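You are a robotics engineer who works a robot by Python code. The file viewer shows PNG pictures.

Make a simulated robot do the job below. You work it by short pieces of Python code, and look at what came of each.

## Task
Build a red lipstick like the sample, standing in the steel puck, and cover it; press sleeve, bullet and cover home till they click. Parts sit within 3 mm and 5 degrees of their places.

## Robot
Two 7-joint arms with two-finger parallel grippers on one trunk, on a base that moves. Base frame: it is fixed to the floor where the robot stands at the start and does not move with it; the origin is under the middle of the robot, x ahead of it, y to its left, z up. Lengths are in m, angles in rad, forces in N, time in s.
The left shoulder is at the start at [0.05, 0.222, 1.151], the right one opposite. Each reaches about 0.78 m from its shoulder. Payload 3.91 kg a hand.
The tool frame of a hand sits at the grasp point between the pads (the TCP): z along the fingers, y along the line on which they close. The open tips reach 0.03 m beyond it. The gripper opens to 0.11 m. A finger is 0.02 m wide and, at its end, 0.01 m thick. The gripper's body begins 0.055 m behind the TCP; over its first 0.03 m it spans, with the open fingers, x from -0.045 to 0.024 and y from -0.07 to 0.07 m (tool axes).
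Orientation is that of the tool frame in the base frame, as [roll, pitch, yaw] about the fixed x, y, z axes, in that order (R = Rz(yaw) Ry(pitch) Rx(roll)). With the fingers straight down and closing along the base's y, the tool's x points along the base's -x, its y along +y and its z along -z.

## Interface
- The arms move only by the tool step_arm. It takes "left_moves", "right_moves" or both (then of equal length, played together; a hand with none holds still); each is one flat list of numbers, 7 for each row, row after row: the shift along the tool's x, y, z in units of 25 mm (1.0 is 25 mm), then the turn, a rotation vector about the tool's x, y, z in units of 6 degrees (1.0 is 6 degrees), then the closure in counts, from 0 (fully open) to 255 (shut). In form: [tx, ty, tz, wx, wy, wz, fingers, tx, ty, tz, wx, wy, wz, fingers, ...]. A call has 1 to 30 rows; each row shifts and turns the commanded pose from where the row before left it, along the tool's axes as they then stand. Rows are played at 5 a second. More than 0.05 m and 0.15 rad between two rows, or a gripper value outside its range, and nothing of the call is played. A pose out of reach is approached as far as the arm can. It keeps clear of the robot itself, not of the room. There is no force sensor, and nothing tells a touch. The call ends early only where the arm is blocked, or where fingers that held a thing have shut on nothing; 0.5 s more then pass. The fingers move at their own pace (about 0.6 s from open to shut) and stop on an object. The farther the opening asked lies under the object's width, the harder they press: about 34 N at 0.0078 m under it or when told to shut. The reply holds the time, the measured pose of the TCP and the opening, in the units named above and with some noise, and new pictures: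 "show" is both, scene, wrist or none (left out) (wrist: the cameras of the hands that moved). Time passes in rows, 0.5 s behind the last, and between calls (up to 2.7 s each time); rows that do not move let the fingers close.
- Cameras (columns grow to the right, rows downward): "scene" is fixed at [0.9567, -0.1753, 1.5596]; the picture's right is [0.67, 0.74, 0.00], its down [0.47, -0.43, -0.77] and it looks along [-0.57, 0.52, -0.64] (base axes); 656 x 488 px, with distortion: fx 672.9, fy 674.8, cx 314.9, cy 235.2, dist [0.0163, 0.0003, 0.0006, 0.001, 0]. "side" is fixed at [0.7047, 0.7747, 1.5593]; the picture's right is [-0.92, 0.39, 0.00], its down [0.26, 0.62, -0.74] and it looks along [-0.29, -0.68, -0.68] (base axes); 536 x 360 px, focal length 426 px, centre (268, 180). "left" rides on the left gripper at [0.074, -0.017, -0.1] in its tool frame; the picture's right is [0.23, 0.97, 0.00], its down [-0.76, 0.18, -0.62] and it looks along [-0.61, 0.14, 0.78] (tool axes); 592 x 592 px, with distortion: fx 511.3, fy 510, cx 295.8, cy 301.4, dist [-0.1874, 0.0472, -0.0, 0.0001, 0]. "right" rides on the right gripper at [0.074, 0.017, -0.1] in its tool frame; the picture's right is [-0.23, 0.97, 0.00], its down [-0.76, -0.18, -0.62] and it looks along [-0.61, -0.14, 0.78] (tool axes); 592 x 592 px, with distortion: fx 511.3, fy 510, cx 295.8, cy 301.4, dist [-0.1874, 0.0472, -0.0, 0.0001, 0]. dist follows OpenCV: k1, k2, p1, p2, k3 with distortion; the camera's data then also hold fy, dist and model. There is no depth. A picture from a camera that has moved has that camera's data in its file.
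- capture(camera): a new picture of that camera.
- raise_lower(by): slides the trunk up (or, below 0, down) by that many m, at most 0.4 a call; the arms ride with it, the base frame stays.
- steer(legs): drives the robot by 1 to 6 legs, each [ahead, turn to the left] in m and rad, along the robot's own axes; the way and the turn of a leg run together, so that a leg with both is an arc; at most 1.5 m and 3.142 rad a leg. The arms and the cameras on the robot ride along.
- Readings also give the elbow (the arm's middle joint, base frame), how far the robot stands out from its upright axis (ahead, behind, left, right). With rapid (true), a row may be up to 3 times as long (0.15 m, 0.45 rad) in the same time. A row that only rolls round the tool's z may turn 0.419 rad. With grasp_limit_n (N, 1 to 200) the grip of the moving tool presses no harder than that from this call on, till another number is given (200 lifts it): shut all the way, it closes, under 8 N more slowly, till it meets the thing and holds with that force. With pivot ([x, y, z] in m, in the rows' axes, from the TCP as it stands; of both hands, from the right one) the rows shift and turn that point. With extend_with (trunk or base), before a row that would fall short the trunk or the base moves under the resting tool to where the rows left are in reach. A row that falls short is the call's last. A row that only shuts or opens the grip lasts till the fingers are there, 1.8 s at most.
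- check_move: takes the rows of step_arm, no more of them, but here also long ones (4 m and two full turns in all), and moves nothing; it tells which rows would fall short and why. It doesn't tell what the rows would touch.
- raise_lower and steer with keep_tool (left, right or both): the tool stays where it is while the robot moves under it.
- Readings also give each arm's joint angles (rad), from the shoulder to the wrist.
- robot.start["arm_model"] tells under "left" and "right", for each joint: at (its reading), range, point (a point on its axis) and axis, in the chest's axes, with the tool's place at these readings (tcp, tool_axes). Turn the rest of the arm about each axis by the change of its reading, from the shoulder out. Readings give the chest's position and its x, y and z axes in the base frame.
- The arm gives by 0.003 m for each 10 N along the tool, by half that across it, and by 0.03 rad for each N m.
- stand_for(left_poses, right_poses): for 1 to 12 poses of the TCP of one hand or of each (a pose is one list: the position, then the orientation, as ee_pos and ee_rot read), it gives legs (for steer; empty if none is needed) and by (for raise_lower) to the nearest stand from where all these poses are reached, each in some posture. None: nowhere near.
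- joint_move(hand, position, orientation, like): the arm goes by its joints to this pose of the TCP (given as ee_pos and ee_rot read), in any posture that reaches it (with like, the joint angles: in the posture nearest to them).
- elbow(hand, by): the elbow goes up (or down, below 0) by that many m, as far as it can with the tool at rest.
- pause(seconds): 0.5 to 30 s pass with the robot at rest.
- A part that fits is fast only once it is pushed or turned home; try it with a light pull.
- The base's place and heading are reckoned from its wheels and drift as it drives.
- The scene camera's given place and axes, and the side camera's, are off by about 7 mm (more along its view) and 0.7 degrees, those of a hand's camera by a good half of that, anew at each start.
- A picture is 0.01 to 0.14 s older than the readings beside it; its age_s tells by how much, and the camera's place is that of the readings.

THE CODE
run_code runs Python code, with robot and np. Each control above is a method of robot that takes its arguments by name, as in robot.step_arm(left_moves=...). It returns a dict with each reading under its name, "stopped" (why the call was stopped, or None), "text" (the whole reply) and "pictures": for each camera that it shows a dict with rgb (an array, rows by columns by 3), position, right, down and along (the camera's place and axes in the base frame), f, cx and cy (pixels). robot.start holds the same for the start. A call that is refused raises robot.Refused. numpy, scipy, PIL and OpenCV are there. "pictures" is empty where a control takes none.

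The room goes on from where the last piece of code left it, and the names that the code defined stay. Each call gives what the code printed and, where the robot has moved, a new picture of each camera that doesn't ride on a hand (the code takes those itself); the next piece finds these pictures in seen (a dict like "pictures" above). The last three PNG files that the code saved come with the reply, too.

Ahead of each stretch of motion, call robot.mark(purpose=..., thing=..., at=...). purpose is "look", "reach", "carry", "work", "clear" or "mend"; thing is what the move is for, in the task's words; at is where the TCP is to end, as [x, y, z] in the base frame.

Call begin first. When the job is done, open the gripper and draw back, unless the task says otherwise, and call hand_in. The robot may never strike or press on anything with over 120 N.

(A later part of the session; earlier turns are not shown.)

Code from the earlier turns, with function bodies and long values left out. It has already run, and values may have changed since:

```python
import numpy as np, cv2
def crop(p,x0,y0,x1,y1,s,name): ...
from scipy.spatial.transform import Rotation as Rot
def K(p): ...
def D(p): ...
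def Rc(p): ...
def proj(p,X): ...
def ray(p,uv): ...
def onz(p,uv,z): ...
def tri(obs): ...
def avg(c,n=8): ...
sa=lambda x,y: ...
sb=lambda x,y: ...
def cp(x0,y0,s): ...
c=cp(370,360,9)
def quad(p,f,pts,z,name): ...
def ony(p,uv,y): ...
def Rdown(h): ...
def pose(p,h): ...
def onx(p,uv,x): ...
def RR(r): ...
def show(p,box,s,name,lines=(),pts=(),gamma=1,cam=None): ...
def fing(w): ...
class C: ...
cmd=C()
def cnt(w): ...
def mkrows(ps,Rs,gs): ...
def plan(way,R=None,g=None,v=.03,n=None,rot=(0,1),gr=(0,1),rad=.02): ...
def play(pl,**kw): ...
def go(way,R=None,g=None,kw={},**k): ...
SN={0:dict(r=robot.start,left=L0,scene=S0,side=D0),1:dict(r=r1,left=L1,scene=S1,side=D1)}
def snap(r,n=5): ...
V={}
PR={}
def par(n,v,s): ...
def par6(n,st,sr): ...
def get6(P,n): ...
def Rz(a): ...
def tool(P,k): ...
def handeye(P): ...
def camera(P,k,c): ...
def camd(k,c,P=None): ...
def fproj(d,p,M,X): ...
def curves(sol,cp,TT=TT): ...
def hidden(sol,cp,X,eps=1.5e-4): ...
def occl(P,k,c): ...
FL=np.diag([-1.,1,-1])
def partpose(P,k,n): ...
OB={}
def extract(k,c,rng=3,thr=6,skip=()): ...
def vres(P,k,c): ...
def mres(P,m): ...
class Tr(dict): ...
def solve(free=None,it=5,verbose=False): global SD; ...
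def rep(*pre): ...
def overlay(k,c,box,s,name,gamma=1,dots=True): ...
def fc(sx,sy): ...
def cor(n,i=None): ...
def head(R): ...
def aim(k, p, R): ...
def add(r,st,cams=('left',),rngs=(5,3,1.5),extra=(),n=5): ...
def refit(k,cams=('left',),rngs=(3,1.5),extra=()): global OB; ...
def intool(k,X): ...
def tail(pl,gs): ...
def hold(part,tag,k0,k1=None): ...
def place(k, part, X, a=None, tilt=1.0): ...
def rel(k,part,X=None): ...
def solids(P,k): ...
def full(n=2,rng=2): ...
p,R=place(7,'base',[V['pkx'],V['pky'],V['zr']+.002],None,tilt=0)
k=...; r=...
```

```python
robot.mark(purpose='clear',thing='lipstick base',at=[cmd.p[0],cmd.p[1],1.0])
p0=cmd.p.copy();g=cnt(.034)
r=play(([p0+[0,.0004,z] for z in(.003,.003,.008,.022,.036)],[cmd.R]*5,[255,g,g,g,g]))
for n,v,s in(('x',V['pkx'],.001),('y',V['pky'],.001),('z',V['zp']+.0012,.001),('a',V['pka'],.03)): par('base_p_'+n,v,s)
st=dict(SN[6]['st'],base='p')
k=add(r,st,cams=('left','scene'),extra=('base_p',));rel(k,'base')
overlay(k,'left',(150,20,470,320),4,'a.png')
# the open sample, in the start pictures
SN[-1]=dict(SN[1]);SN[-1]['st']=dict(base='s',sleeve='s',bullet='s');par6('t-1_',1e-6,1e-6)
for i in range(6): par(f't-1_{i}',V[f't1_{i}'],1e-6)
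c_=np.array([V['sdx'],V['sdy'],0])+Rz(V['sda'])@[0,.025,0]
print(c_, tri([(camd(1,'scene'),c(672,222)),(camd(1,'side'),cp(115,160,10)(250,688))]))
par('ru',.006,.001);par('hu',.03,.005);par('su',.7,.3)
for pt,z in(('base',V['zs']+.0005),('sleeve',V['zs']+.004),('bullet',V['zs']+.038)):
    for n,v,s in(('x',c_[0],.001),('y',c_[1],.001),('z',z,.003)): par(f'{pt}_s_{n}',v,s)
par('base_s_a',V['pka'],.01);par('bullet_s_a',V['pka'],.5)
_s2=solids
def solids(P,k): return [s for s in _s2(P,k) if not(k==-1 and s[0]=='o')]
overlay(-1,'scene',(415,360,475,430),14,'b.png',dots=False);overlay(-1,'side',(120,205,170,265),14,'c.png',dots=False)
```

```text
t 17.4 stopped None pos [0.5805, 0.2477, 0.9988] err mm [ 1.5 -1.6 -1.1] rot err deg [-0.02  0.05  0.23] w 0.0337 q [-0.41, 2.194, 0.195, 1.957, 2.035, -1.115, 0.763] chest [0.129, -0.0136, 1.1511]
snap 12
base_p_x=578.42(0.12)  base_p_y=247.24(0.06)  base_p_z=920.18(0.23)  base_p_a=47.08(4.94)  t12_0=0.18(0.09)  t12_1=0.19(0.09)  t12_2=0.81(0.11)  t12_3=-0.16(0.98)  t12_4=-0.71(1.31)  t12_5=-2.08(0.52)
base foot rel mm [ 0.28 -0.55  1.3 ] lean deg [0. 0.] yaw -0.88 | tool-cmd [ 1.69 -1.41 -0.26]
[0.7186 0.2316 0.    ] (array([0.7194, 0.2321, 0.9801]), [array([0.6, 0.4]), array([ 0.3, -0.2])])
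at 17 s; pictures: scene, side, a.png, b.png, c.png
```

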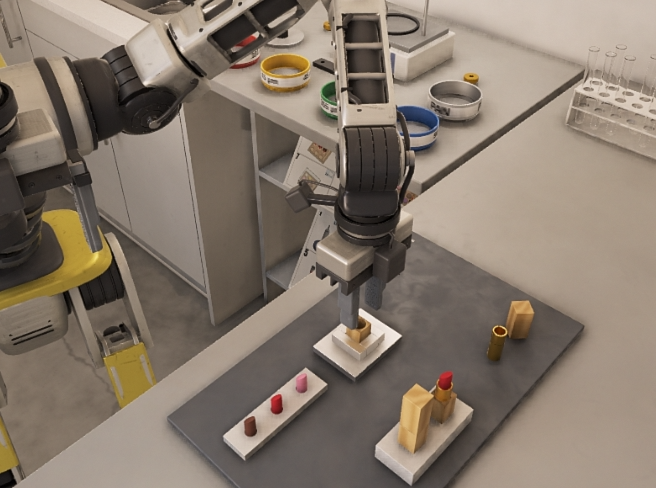

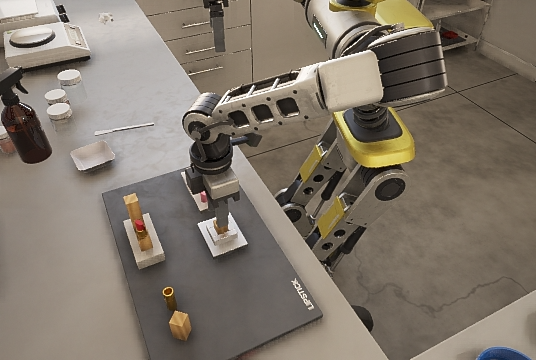

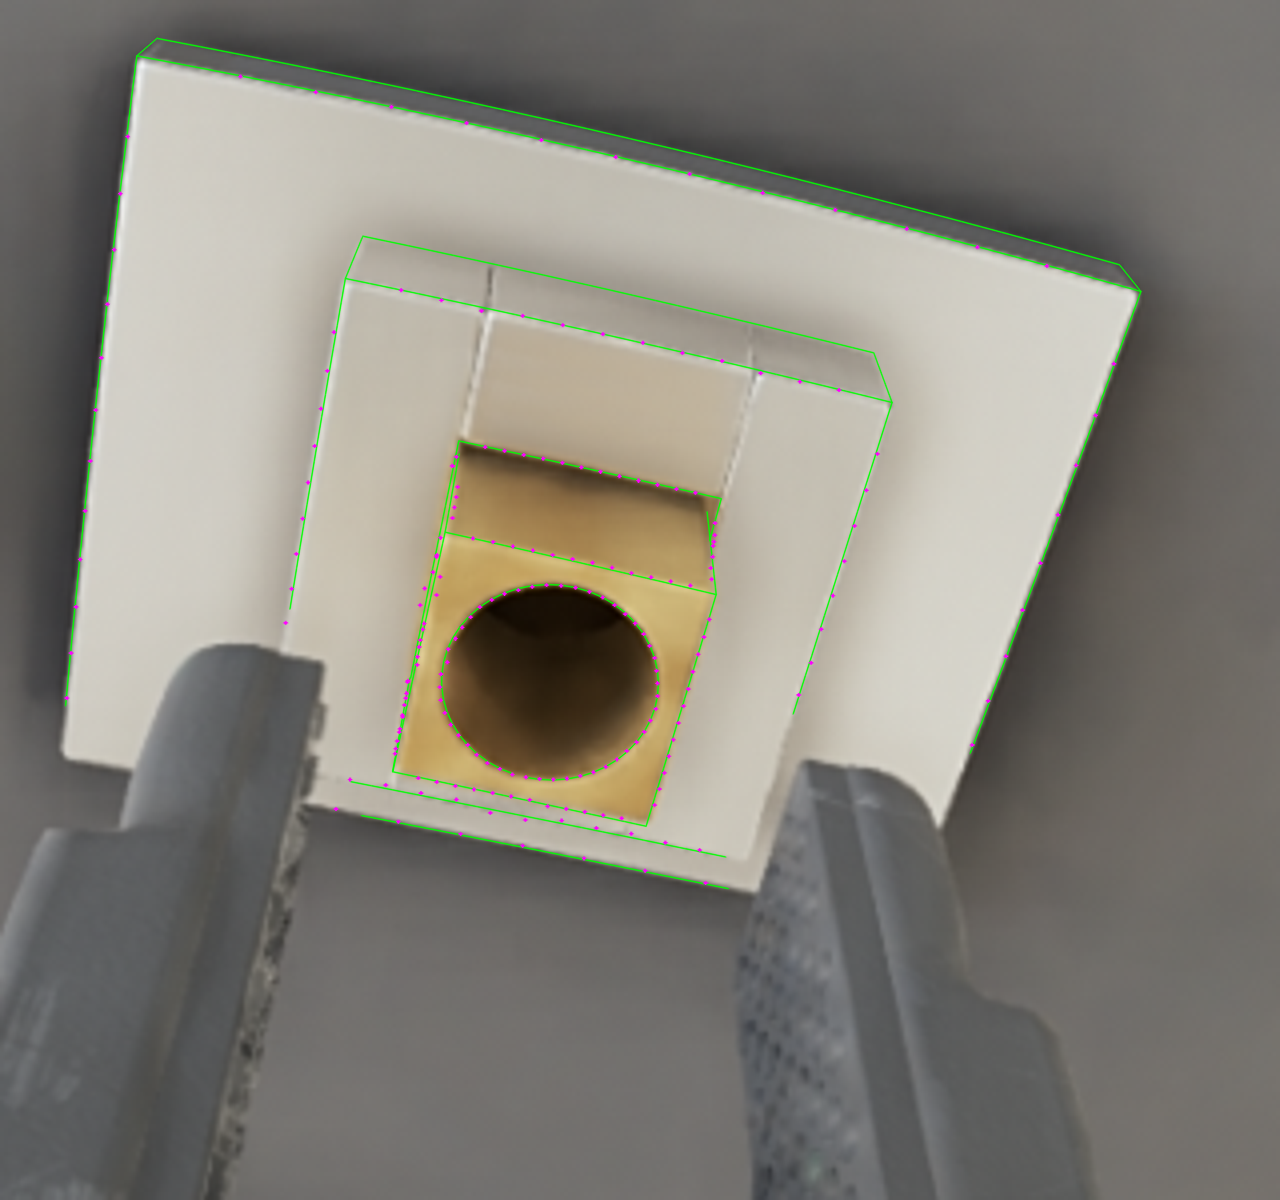

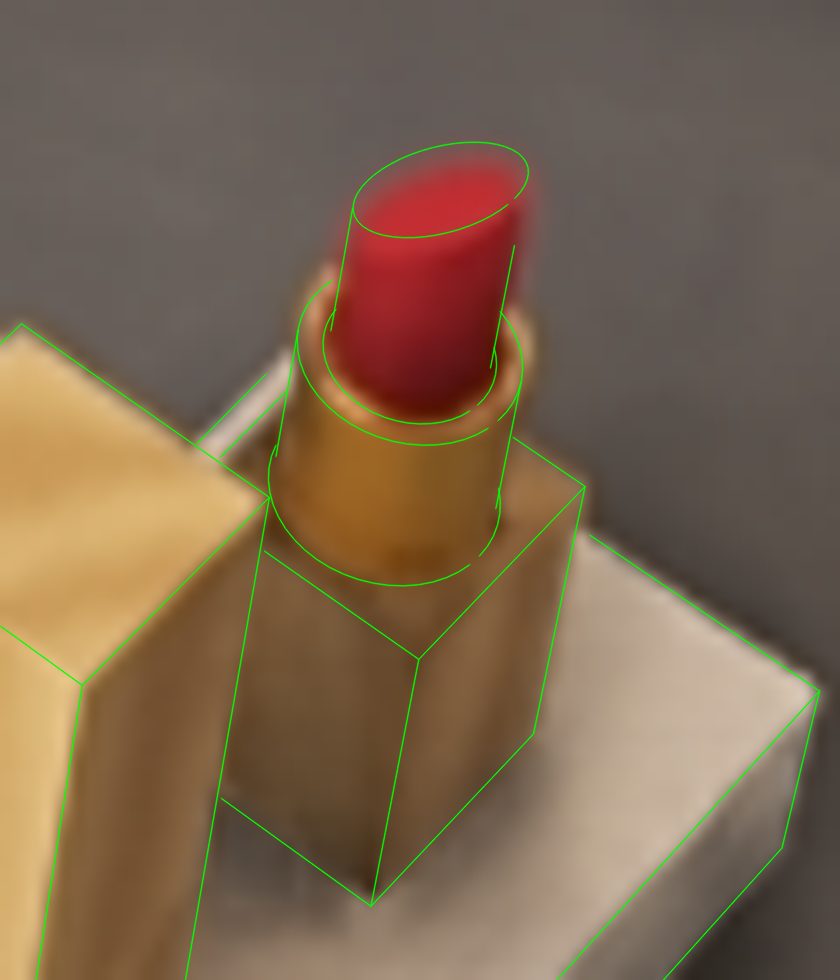

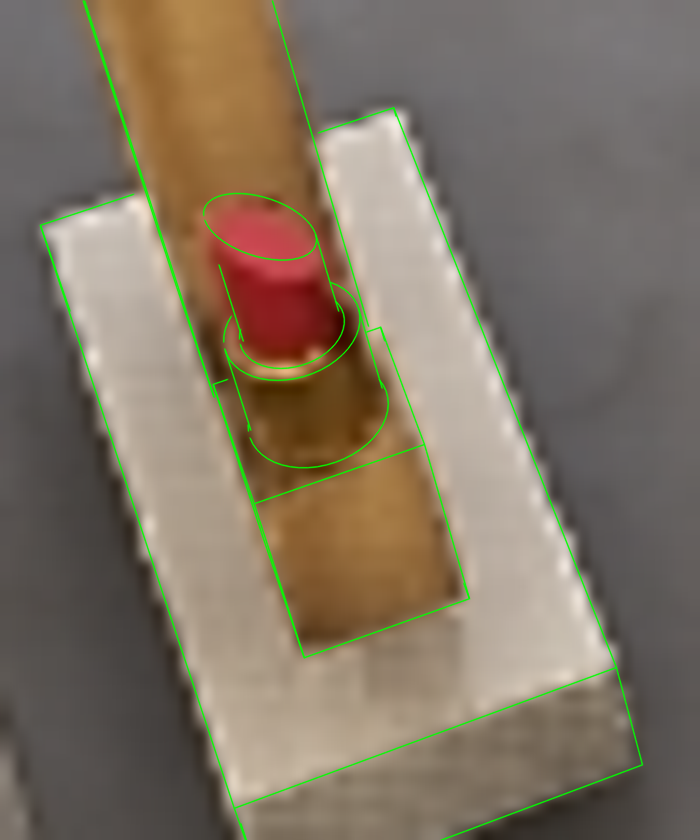

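```python
V['bullet_s_z']-=.002
refit(-1,('scene','side','left'),(2,1.5,1.5,1),('base_s','sleeve_s','bullet_s','ru','su'))
for c_ in('scene','side','left'): del OB[-1,c_]
print('sample sleeve foot',V['sleeve_s_z']-V['base_s_z'],'slant centre',V['bullet_s_z']+V['hu']-V['base_s_z'])
zg=V['zm']+V['hs']-.013+.03
robot.mark(purpose='reach',thing='sleeve',at=[V['sleeve_m_x'],V['sleeve_m_y'],zg])
r=go([[V['sleeve_m_x']-.012,V['sleeve_m_y']-.01,1.012],[V['sleeve_m_x'],V['sleeve_m_y'],.993]],Rdown(3.6),v=.035)
k=add(r,st,cams=('left',),rngs=(8,4,1.5))
print('sleeve top in hand',intool(k,partpose(V,k,'sleeve')[1]+[0,0,V['hs']]),(tool(V,k)[0]-cmd.p)*1e3)
overlay(k,'left',(0,0,592,400),2.4,'a.png');overlay(k,'scene',(300,280,420,390),8,'b.png',dots=False);overlay(-1,'scene',(415,360,475,430),14,'c.png',dots=False)
```

```text
t-1_0=-0.40(0.00)  t-1_1=0.02(0.00)  t-1_2=-0.33(0.00)  t-1_3=0.73(0.00)  t-1_4=0.73(0.00)  t-1_5=-1.32(0.00)  ru=6.20(0.20)  su=844.88(93.37)  base_s_x=719.01(0.11)  base_s_y=231.76(0.10)  base_s_z=931.37(0.18)  sleeve_s_x=718.34(0.23)  sleeve_s_y=232.19(0.32)  sleeve_s_z=934.29(0.45)  bullet_s_x=718.60(0.28)  bullet_s_y=231.75(0.37)  bullet_s_z=966.16(0.51)  base_s_a=62.10(6.87)  bullet_s_a=37.14(83.41)
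sample sleeve foot 0.0029267576227238745 slant centre 0.06479598672761677
t 19.4 stopped None pos [0.7044, 0.3593, 0.9918] err mm [ 1.   0.2 -1.2] rot err deg [-0.03 -0.    0.22] w 0.0337 q [-0.85, 2.231, 0.384, 1.192, 2.203, -1.25, 0.208] chest [0.129, -0.0137, 1.1511]
snap 13
t13_0=-0.72(0.07)  t13_1=-0.87(0.06)  t13_2=-0.32(0.08)  t13_3=3.03(0.82)  t13_4=0.67(1.15)  t13_5=-1.33(0.62)
sleeve top in hand [ -0.21   0.6  -37.03] [ 0.2695 -0.6754 -1.5174]
at 19 s; pictures: scene, side, a.png, b.png, c.png
```

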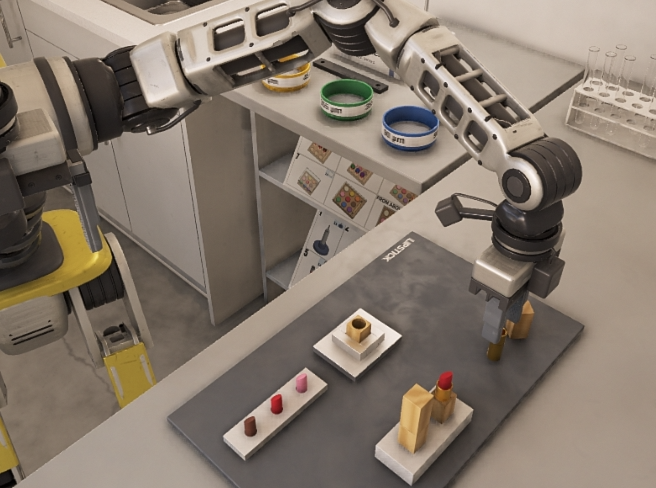

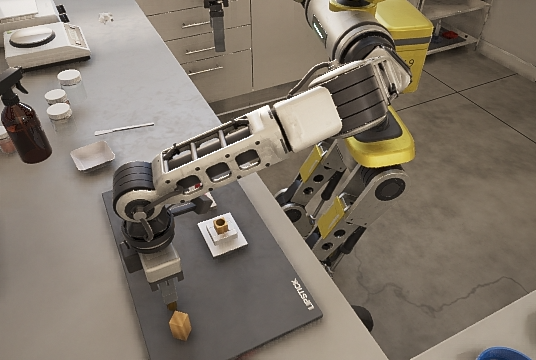

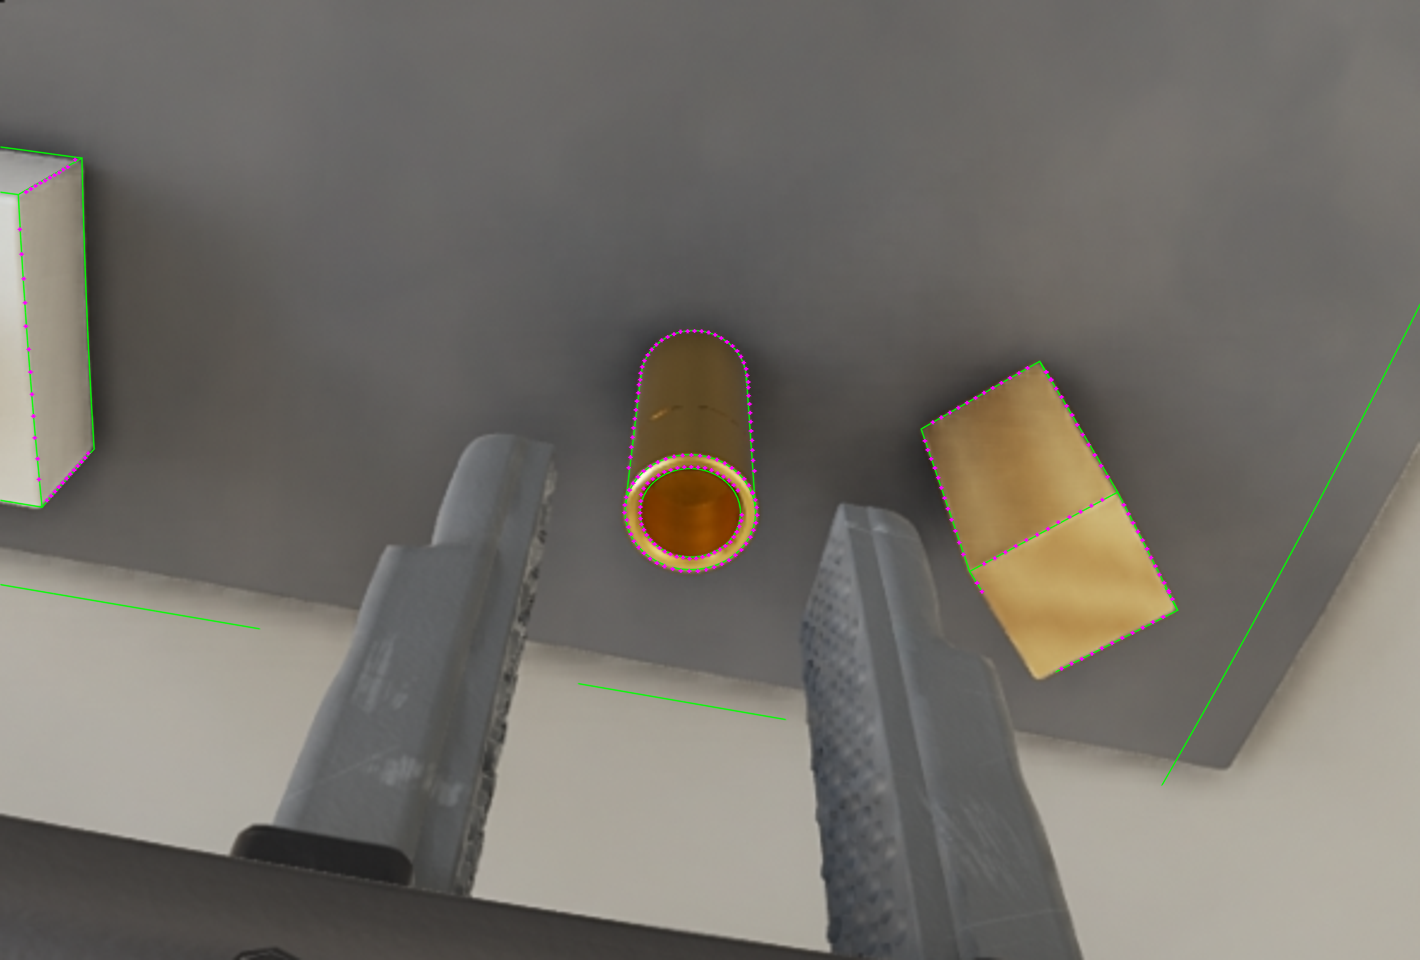

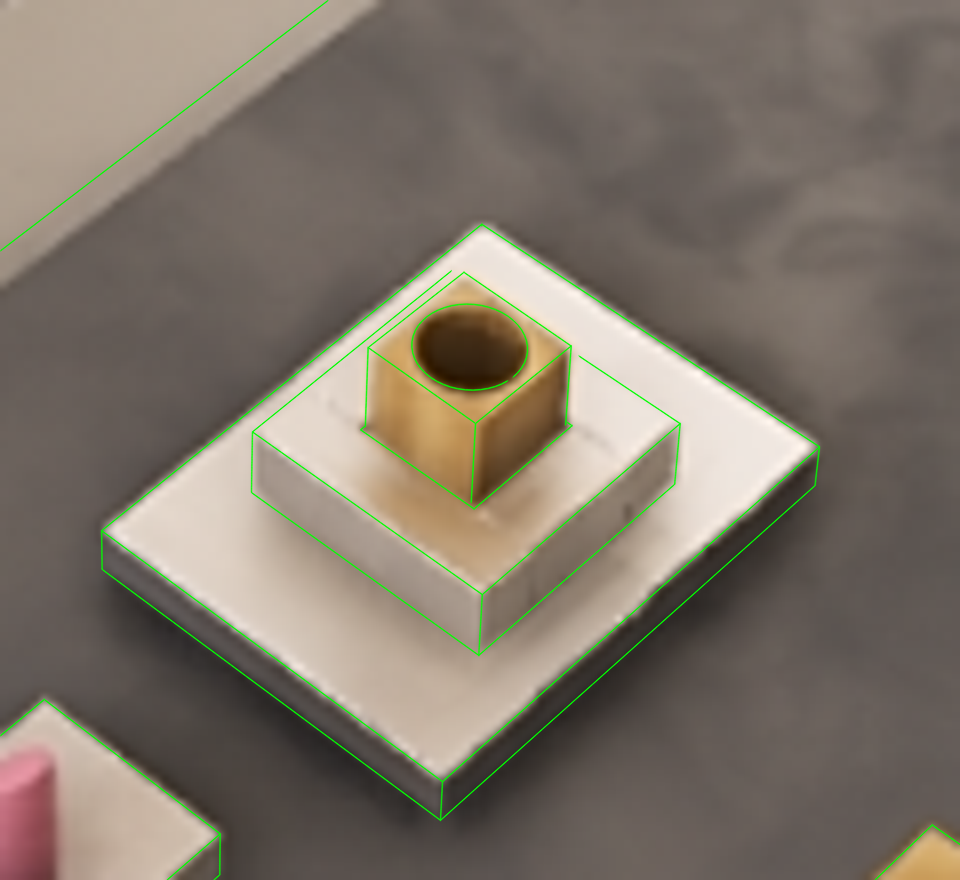

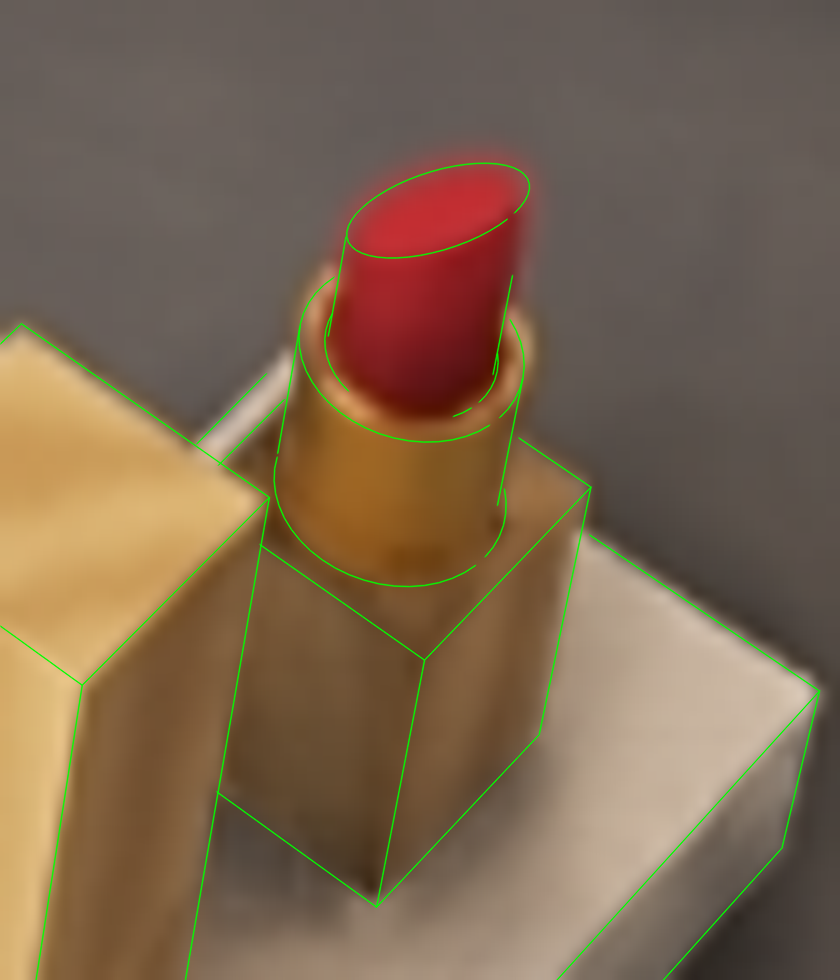

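```python
extract(13,'scene',1.5);extract(13,'side',1.)
p,R=aim(13,[V['sleeve_m_x'],V['sleeve_m_y'],V['zm']+V['hs']-.012+.03],Rdown(3.7))
r=play(tail(plan([p],R,n=3),[cnt(.024),255]),grasp_limit_n=25)
k=add(r,st,rngs=());hold('sleeve','h',13,k);SN[k]['st']['sleeve']='h'
PR['sleeve_h_rx']=(0,.007)
refit(k,('left',),(6,3,1.5),('sleeve_h',));print(partpose(V,k,'sleeve'),V['zm'])
overlay(k,'left',(0,0,592,400),2.4,'a.png');overlay(k,'scene',(450,280,560,380),8,'b.png',dots=False)
```

```text
t 21.5 stopped None pos [0.705, 0.3592, 0.9724] err mm [ 1.9 -0.6 -1.6] rot err deg [ 0.11 -0.08  0.25] w 0.0158 q [-0.89, 2.225, 0.387, 1.201, 2.197, -1.206, 0.213] chest [0.129, -0.0136, 1.1511]
snap 14
t14_0=-1.32(0.08)  t14_1=-0.55(0.11)  t14_2=-0.13(0.17)  t14_3=-0.10(1.44)  t14_4=2.01(1.45)  t14_5=0.17(1.09)  sleeve_h_x=0.28(0.24)  sleeve_h_y=-0.49(0.08)  sleeve_h_z=-62.52(0.61)  sleeve_h_rx=-6.87(2.36)  sleeve_h_ry=-44.03(3.26)
(array([[ 0.9968, -0.0666, -0.0444],
       [ 0.0668,  0.9978,  0.0045],
       [ 0.044 , -0.0074,  0.999 ]]), array([0.704 , 0.3581, 0.9098])) 0.9098231312626773
at 22 s; pictures: scene, side, a.png, b.png
```

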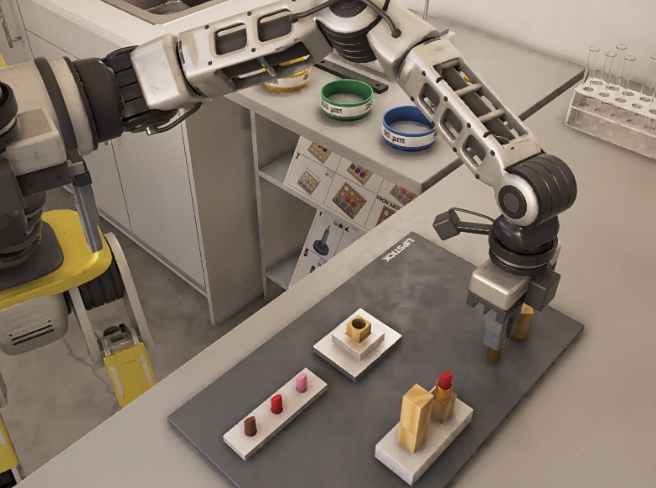

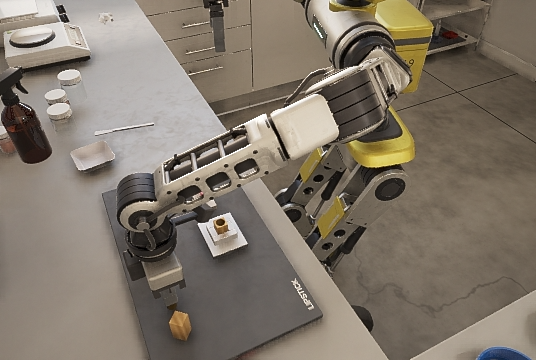

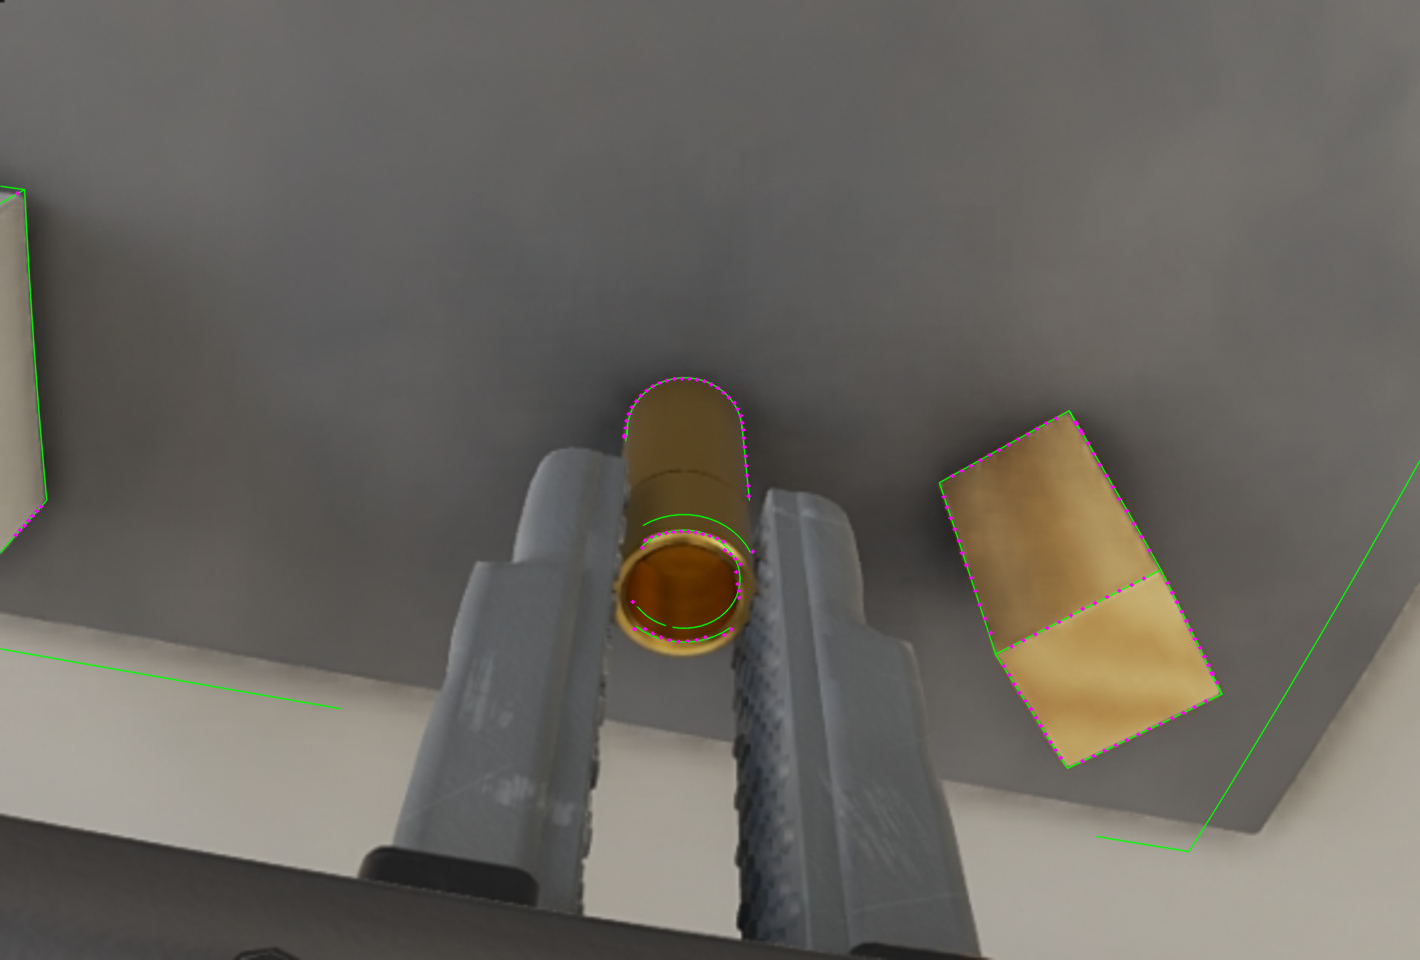

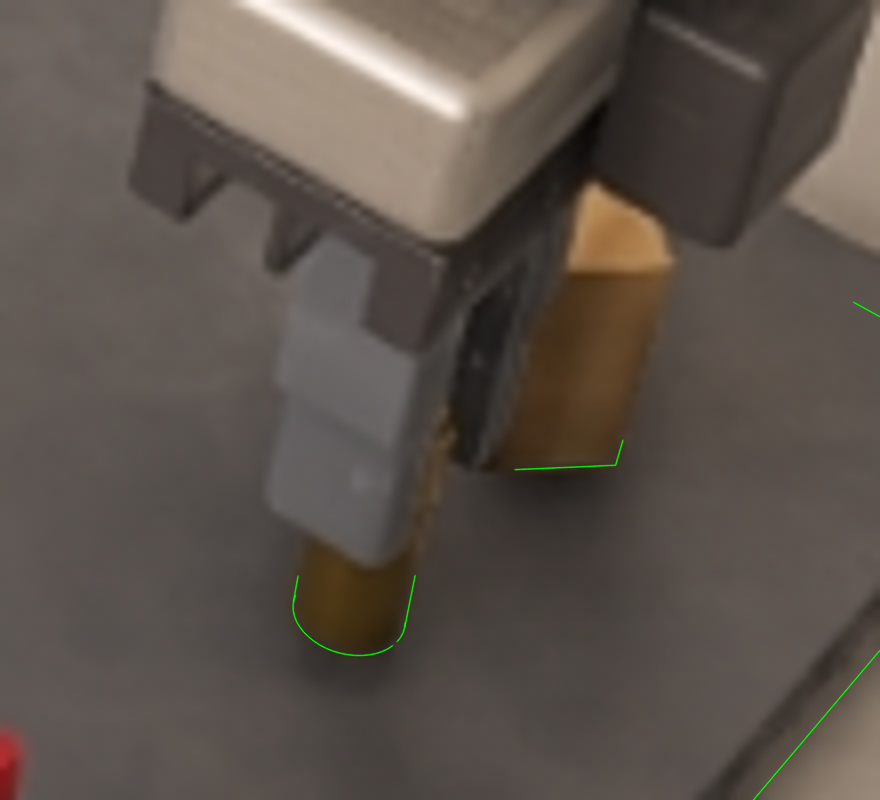

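```python
V['sleeve_h_ry']=0;V['sleeve_h_rx']=0;PR['sleeve_h_z']=(V['zm']-tool(V,14)[0][2],.0002)
refit(14,('left',),(2,2,1.5),('sleeve_h',));print(partpose(V,14,'sleeve'))
overlay(14,'left',(220,130,360,290),6,'c.png')
assert abs(V['sleeve_h_ry'])<.02
BT=lambda:np.array([V['base_p_x'],V['base_p_y'],V['base_p_z']+V['hb']])
p,R=place(14,'sleeve',BT()+[0,0,.006],None,tilt=1)
print(p,Rot.from_matrix(R@FL).as_euler('xyz',degrees=True))
robot.mark(purpose='carry',thing='sleeve',at=list(p))
r=go([[cmd.p[0],cmd.p[1],1.035],[p[0],p[1],1.04],p],R,v=.03,rad=.025)
k=add(r,SN[14]['st'],rngs=(6,3,1.5));rel(k,'sleeve',BT())
refit(k,('left','scene'),(1.5,1.5),('sleeve_h',));rel(k,'sleeve',BT())
overlay(k,'left',(200,80,400,290),5,'a.png');overlay(k,'scene',(320,280,400,360),12,'b.png',dots=False)
```

```text
Traceback (most recent call last):
  File "code23", line 3, in <module>
    refit(14,('left',),(2,2,1.5),('sleeve_h',));print(partpose(V,14,'sleeve'))
    ~~~~~^^^^^^^^^^^^^^^^^^^^^^^^^^^^^^^^^^^^^^
  File "code11", line 17, in refit
    for c_ in cams: extract(k,c_,rng=rng if c_=='left' else min(rng,1.5))
                    ~~~~~~~^^^^^^^^^^^^^^^^^^^^^^^^^^^^^^^^^^^^^^^^^^^^^^
  File "code20", line 19, in solids
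    def solids(P,k): return [s for s in _s2(P,k) if not(k==-1 and s[0]=='o')]
                                        ~~~^^^^^
  File "code16", line 4, in solids
    s=_solids(P,k);q=partpose(P,k,'sleeve')
cv2.error: OpenCV(4.12.0) /io/opencv/modules/calib3d/src/calibration_base.cpp:151: error: (-210:Unsupported format or combination of formats) The matrices must have 32f or 64f data type in function 'Rodrigues'
at 22 s; pictures: none, as the robot has not moved
```

```python
V['sleeve_h_ry']=0.;V['sleeve_h_rx']=0.
refit(14,('left',),(2,2,1.5),('sleeve_h',));print(partpose(V,14,'sleeve'))
overlay(14,'left',(220,130,360,290),6,'c.png')
assert abs(V['sleeve_h_ry'])<.02
BT=lambda:np.array([V['base_p_x'],V['base_p_y'],V['base_p_z']+V['hb']])
p,R=place(14,'sleeve',BT()+[0,0,.006],None,tilt=1)
print(p,Rot.from_matrix(R@FL).as_euler('xyz',degrees=True))
robot.mark(purpose='carry',thing='sleeve',at=list(p))
r=go([[cmd.p[0],cmd.p[1],1.035],[p[0],p[1],1.04],p],R,v=.03,rad=.025)
k=add(r,SN[14]['st'],rngs=(6,3,1.5));rel(k,'sleeve',BT())
refit(k,('left','scene'),(1.5,1.5),('sleeve_h',));rel(k,'sleeve',BT())
overlay(k,'left',(200,80,400,290),5,'a.png');overlay(k,'scene',(320,280,400,360),12,'b.png',dots=False)
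```

```text
t14_0=-1.32(0.08)  t14_1=-0.54(0.11)  t14_2=-0.14(0.17)  t14_3=-0.03(1.44)  t14_4=1.92(1.45)  t14_5=0.07(1.09)  sleeve_h_x=0.08(0.10)  sleeve_h_y=-0.49(0.06)  sleeve_h_z=-62.20(0.18)  sleeve_h_rx=-12.90(1.84)  sleeve_h_ry=-0.46(1.97)
(array([[ 0.9978, -0.0666, -0.0014],
       [ 0.0666,  0.9977,  0.0133],
       [ 0.0005, -0.0134,  0.9999]]), array([0.7038, 0.3581, 0.9101]))
[0.5779 0.2481 1.0216] [0.6258 0.0035 3.561 ]
t 24.4 stopped None pos [0.58, 0.2474, 1.0234] err mm [ 2.1 -0.7  1.8] rot err deg [ 0.04 -0.    0.25] w 0.0158 q [-0.363, 2.215, 0.209, 1.946, 2.075, -1.185, 0.754] chest [0.129, -0.0136, 1.1511]
snap 15
t15_0=-0.62(0.08)  t15_1=0.08(0.07)  t15_2=-0.26(0.12)  t15_3=0.16(0.69)  t15_4=0.14(0.92)  t15_5=-1.79(0.37)
sleeve foot rel mm [1.01 0.48 9.3 ] lean deg [-0.02  0.06] yaw 0.14 | tool-cmd [ 1.52 -0.57  1.59]
sleeve_h_x=0.04(0.09)  sleeve_h_y=-0.53(0.06)  sleeve_h_z=-62.30(0.16)  sleeve_h_rx=-14.05(1.85)  sleeve_h_ry=1.21(1.94)  t15_0=-0.61(0.08)  t15_1=0.09(0.07)  t15_2=-0.29(0.12)  t15_3=0.18(0.69)  t15_4=0.12(0.91)  t15_5=-1.78(0.37)
sleeve foot rel mm [0.99 0.45 9.16] lean deg [0.07 0.13] yaw 0.14 | tool-cmd [ 1.52 -0.56  1.55]
at 24 s; pictures: scene, side, c.png, a.png, b.png
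```

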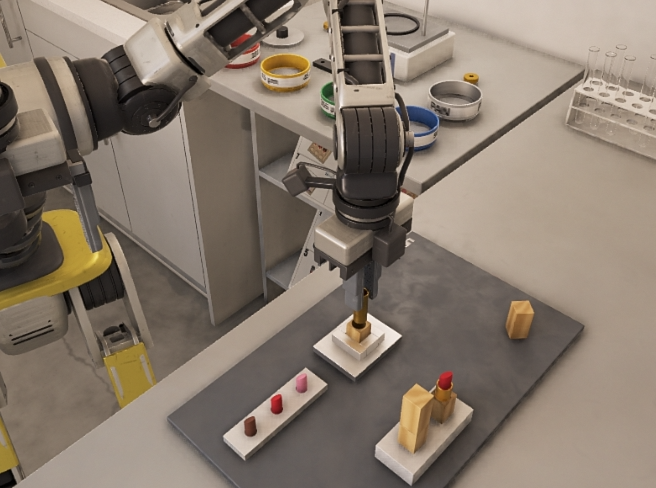

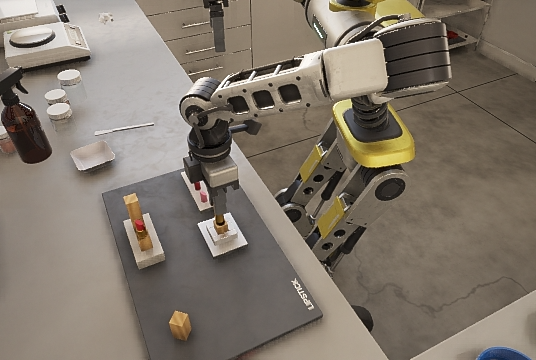

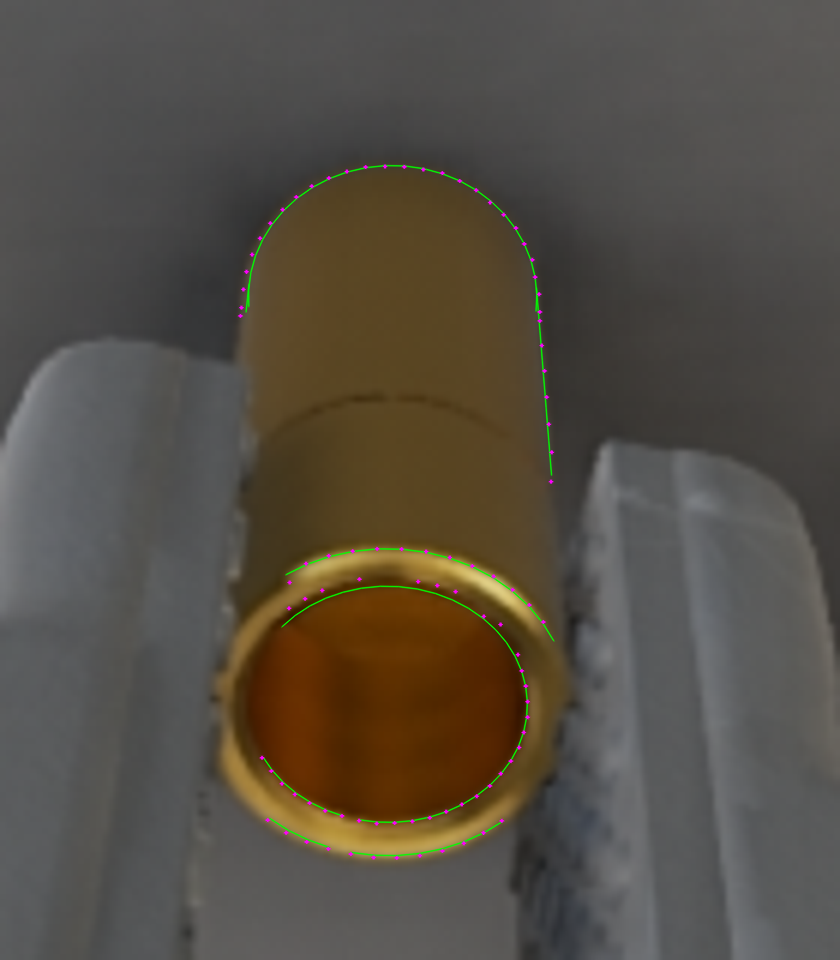

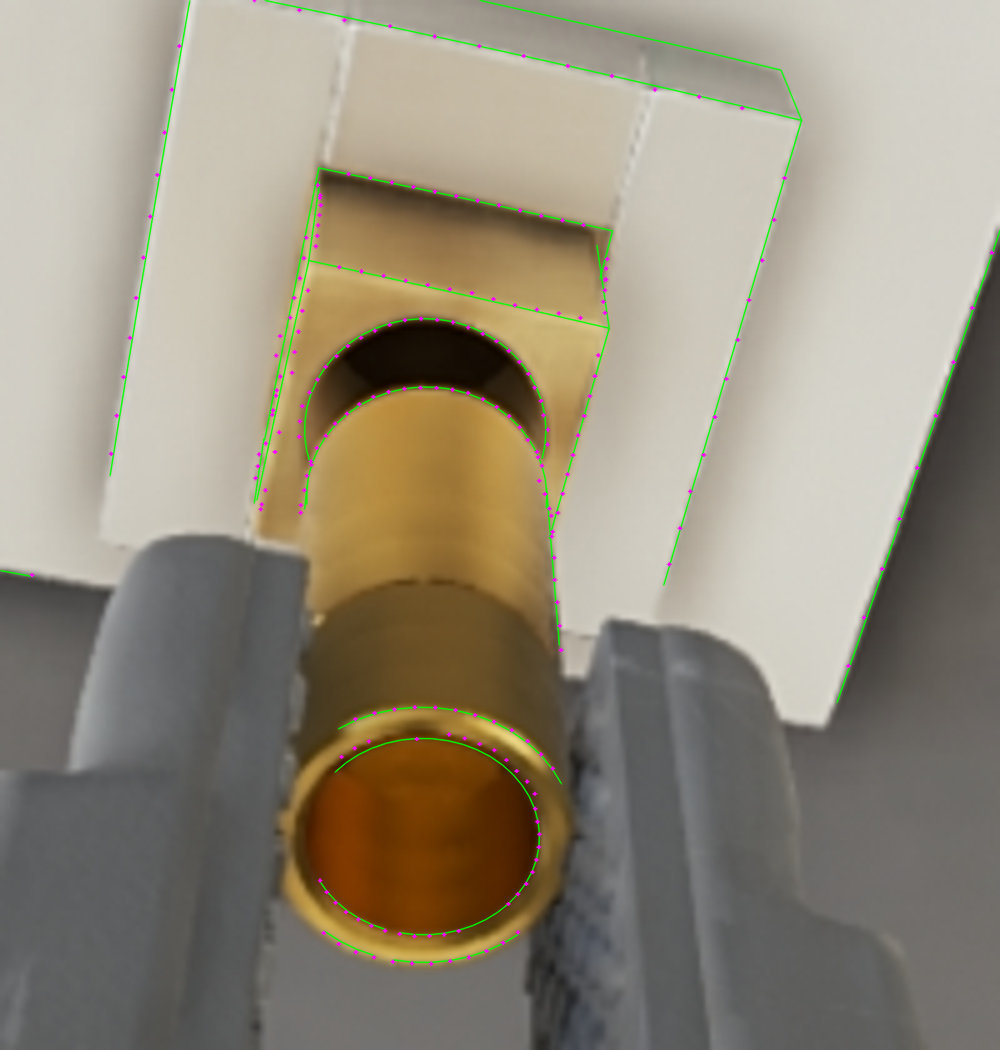

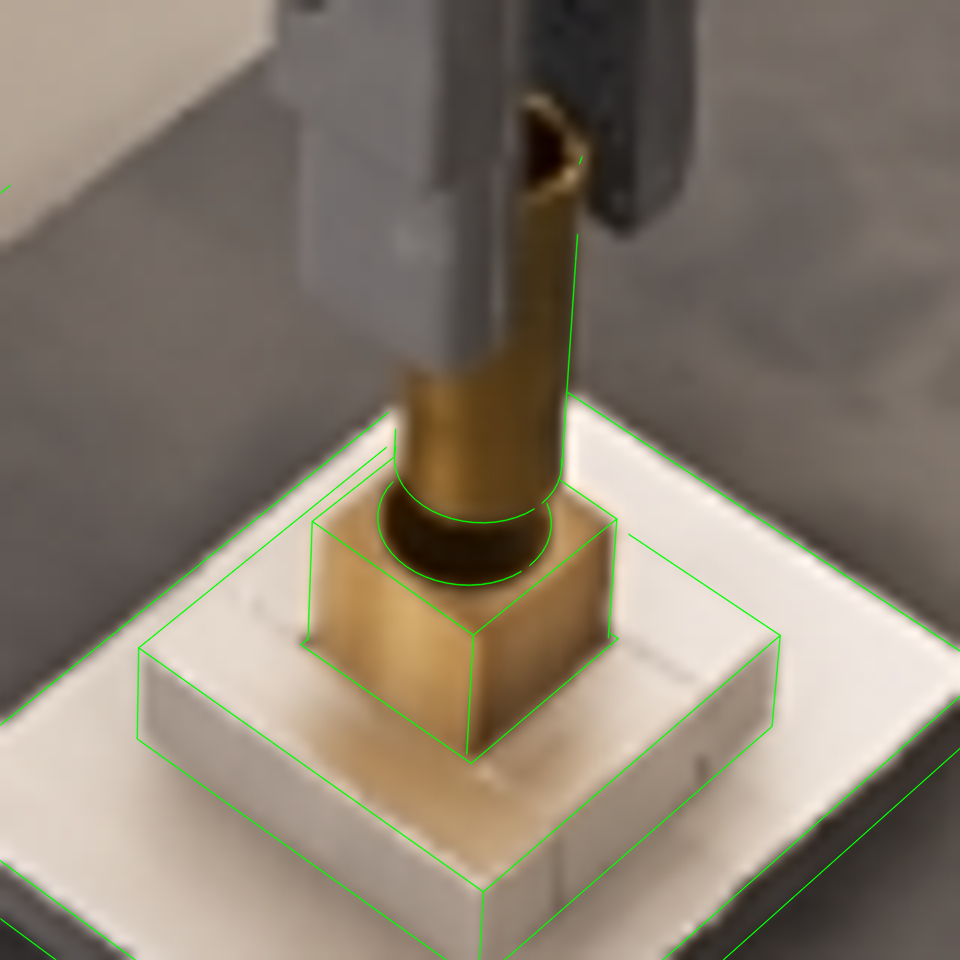

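```python
r=go([cmd.p+[-.0004,-.0002,-.006]],n=3)
k=add(r,SN[14]['st'],rngs=(5,3,1.5));rel(k,'sleeve',BT())
overlay(k,'left',(200,80,400,290),5,'a.png');overlay(k,'scene',(320,280,400,360),12,'b.png',dots=False)
```

```text
t 25.2 stopped None pos [0.5765, 0.2477, 1.0163] err mm [-1.  -0.2  0.7] rot err deg [0.03 0.11 0.25] w 0.0158 q [-0.37, 2.21, 0.201, 1.958, 2.059, -1.169, 0.763] chest [0.1291, -0.0137, 1.1511]
snap 16
t16_0=0.87(0.08)  t16_1=0.26(0.08)  t16_2=0.27(0.12)  t16_3=0.33(0.72)  t16_4=-1.78(0.96)  t16_5=-1.04(0.43)
sleeve foot rel mm [-1.04  0.93  2.62] lean deg [0.07 0.13] yaw 0.18 | tool-cmd [-0.09  0.11  1.01]
at 25 s; pictures: scene, side, a.png, b.png
```

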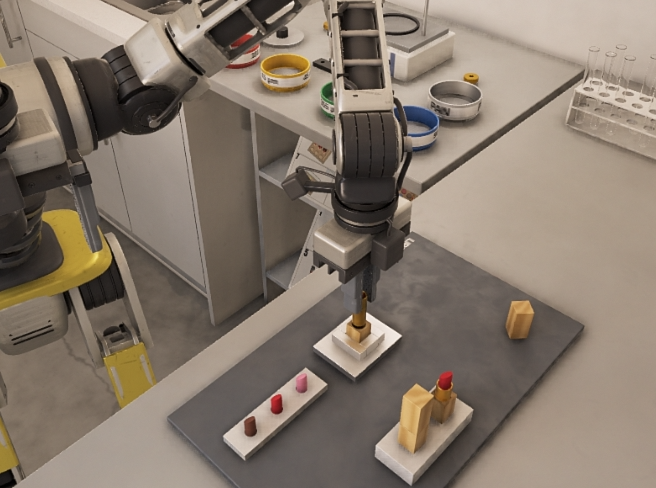

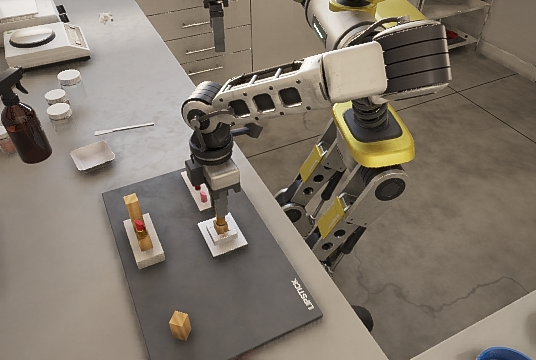

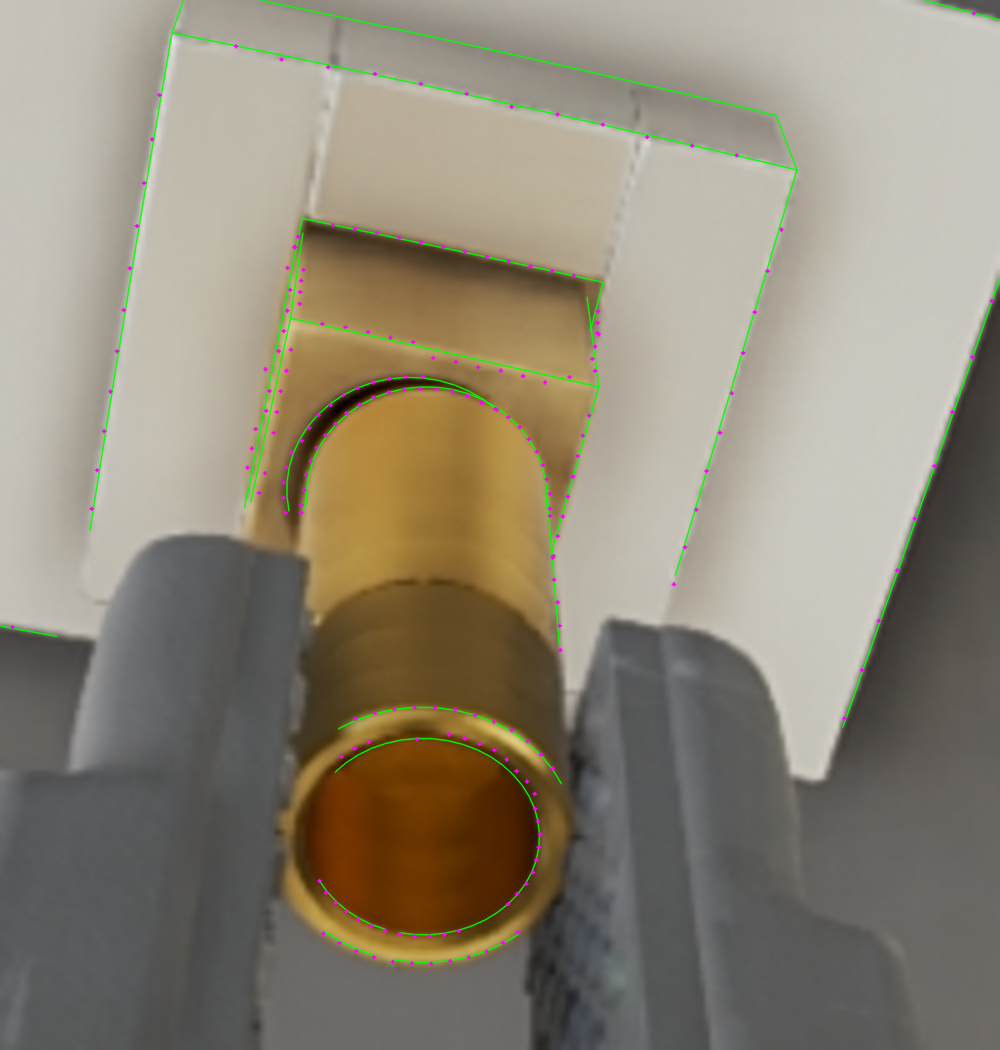

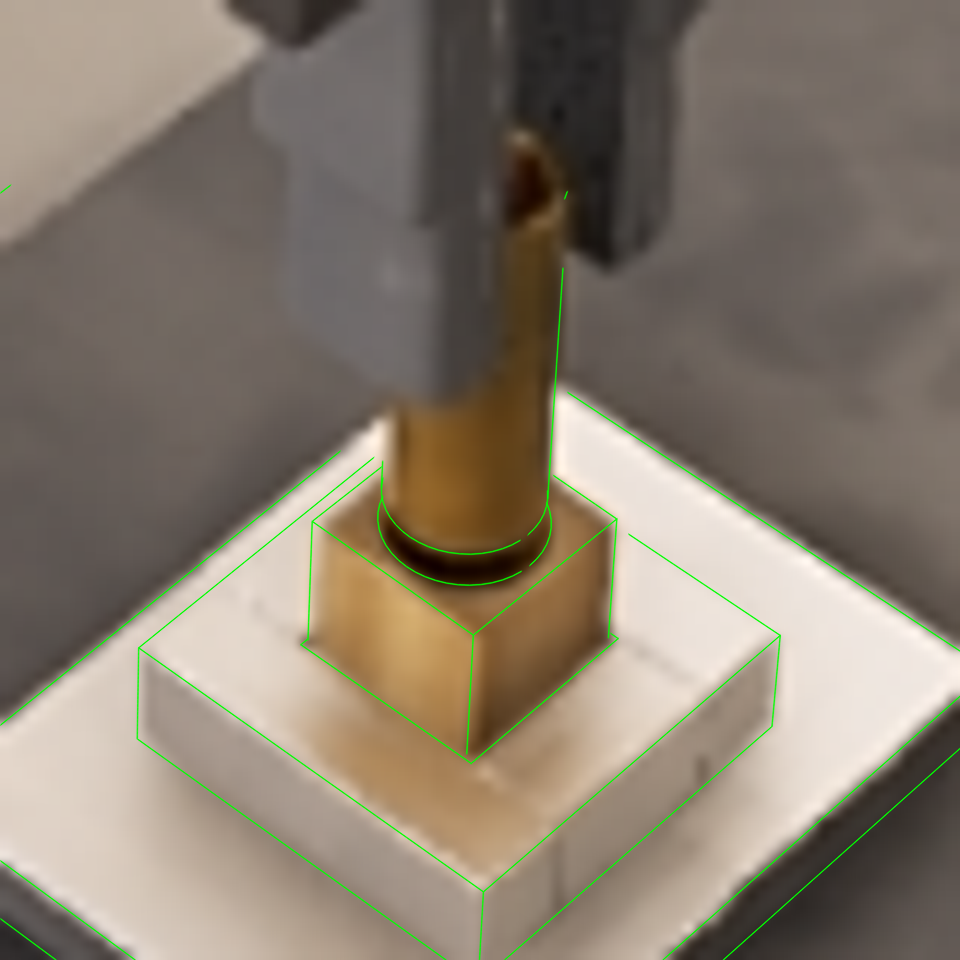

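```python
r=go([cmd.p+[.0009,-.0007,-.0018]],n=3)
k=add(r,SN[14]['st'],rngs=(5,3,1.5));rel(k,'sleeve',BT())
e=partpose(V,k,'sleeve')[1]-BT()
if np.hypot(*e[:2])<.00035:
    r=go([cmd.p+[0,0,-.005]],n=3)
    k=add(r,SN[14]['st'],rngs=(5,3,1.5));rel(k,'sleeve',BT())
overlay(k,'left',(200,80,400,290),5,'a.png');overlay(k,'scene',(320,280,400,360),12,'b.png',dots=False)
```

```text
t 26.0 stopped None pos [0.5769, 0.2486, 1.0132] err mm [-1.5  1.4 -0.6] rot err deg [ 0.04 -0.    0.25] w 0.0158 q [-0.374, 2.208, 0.201, 1.96, 2.056, -1.164, 0.763] chest [0.129, -0.0136, 1.1511]
snap 17
t17_0=0.50(0.08)  t17_1=-0.46(0.07)  t17_2=1.36(0.12)  t17_3=-0.35(0.73)  t17_4=-0.52(1.01)  t17_5=-2.00(0.44)
sleeve foot rel mm [-0.96  1.08  0.61] lean deg [0.03 0.17] yaw 0.12 | tool-cmd [-0.96  0.99  0.8 ]
at 26 s; pictures: scene, side, a.png, b.png
```

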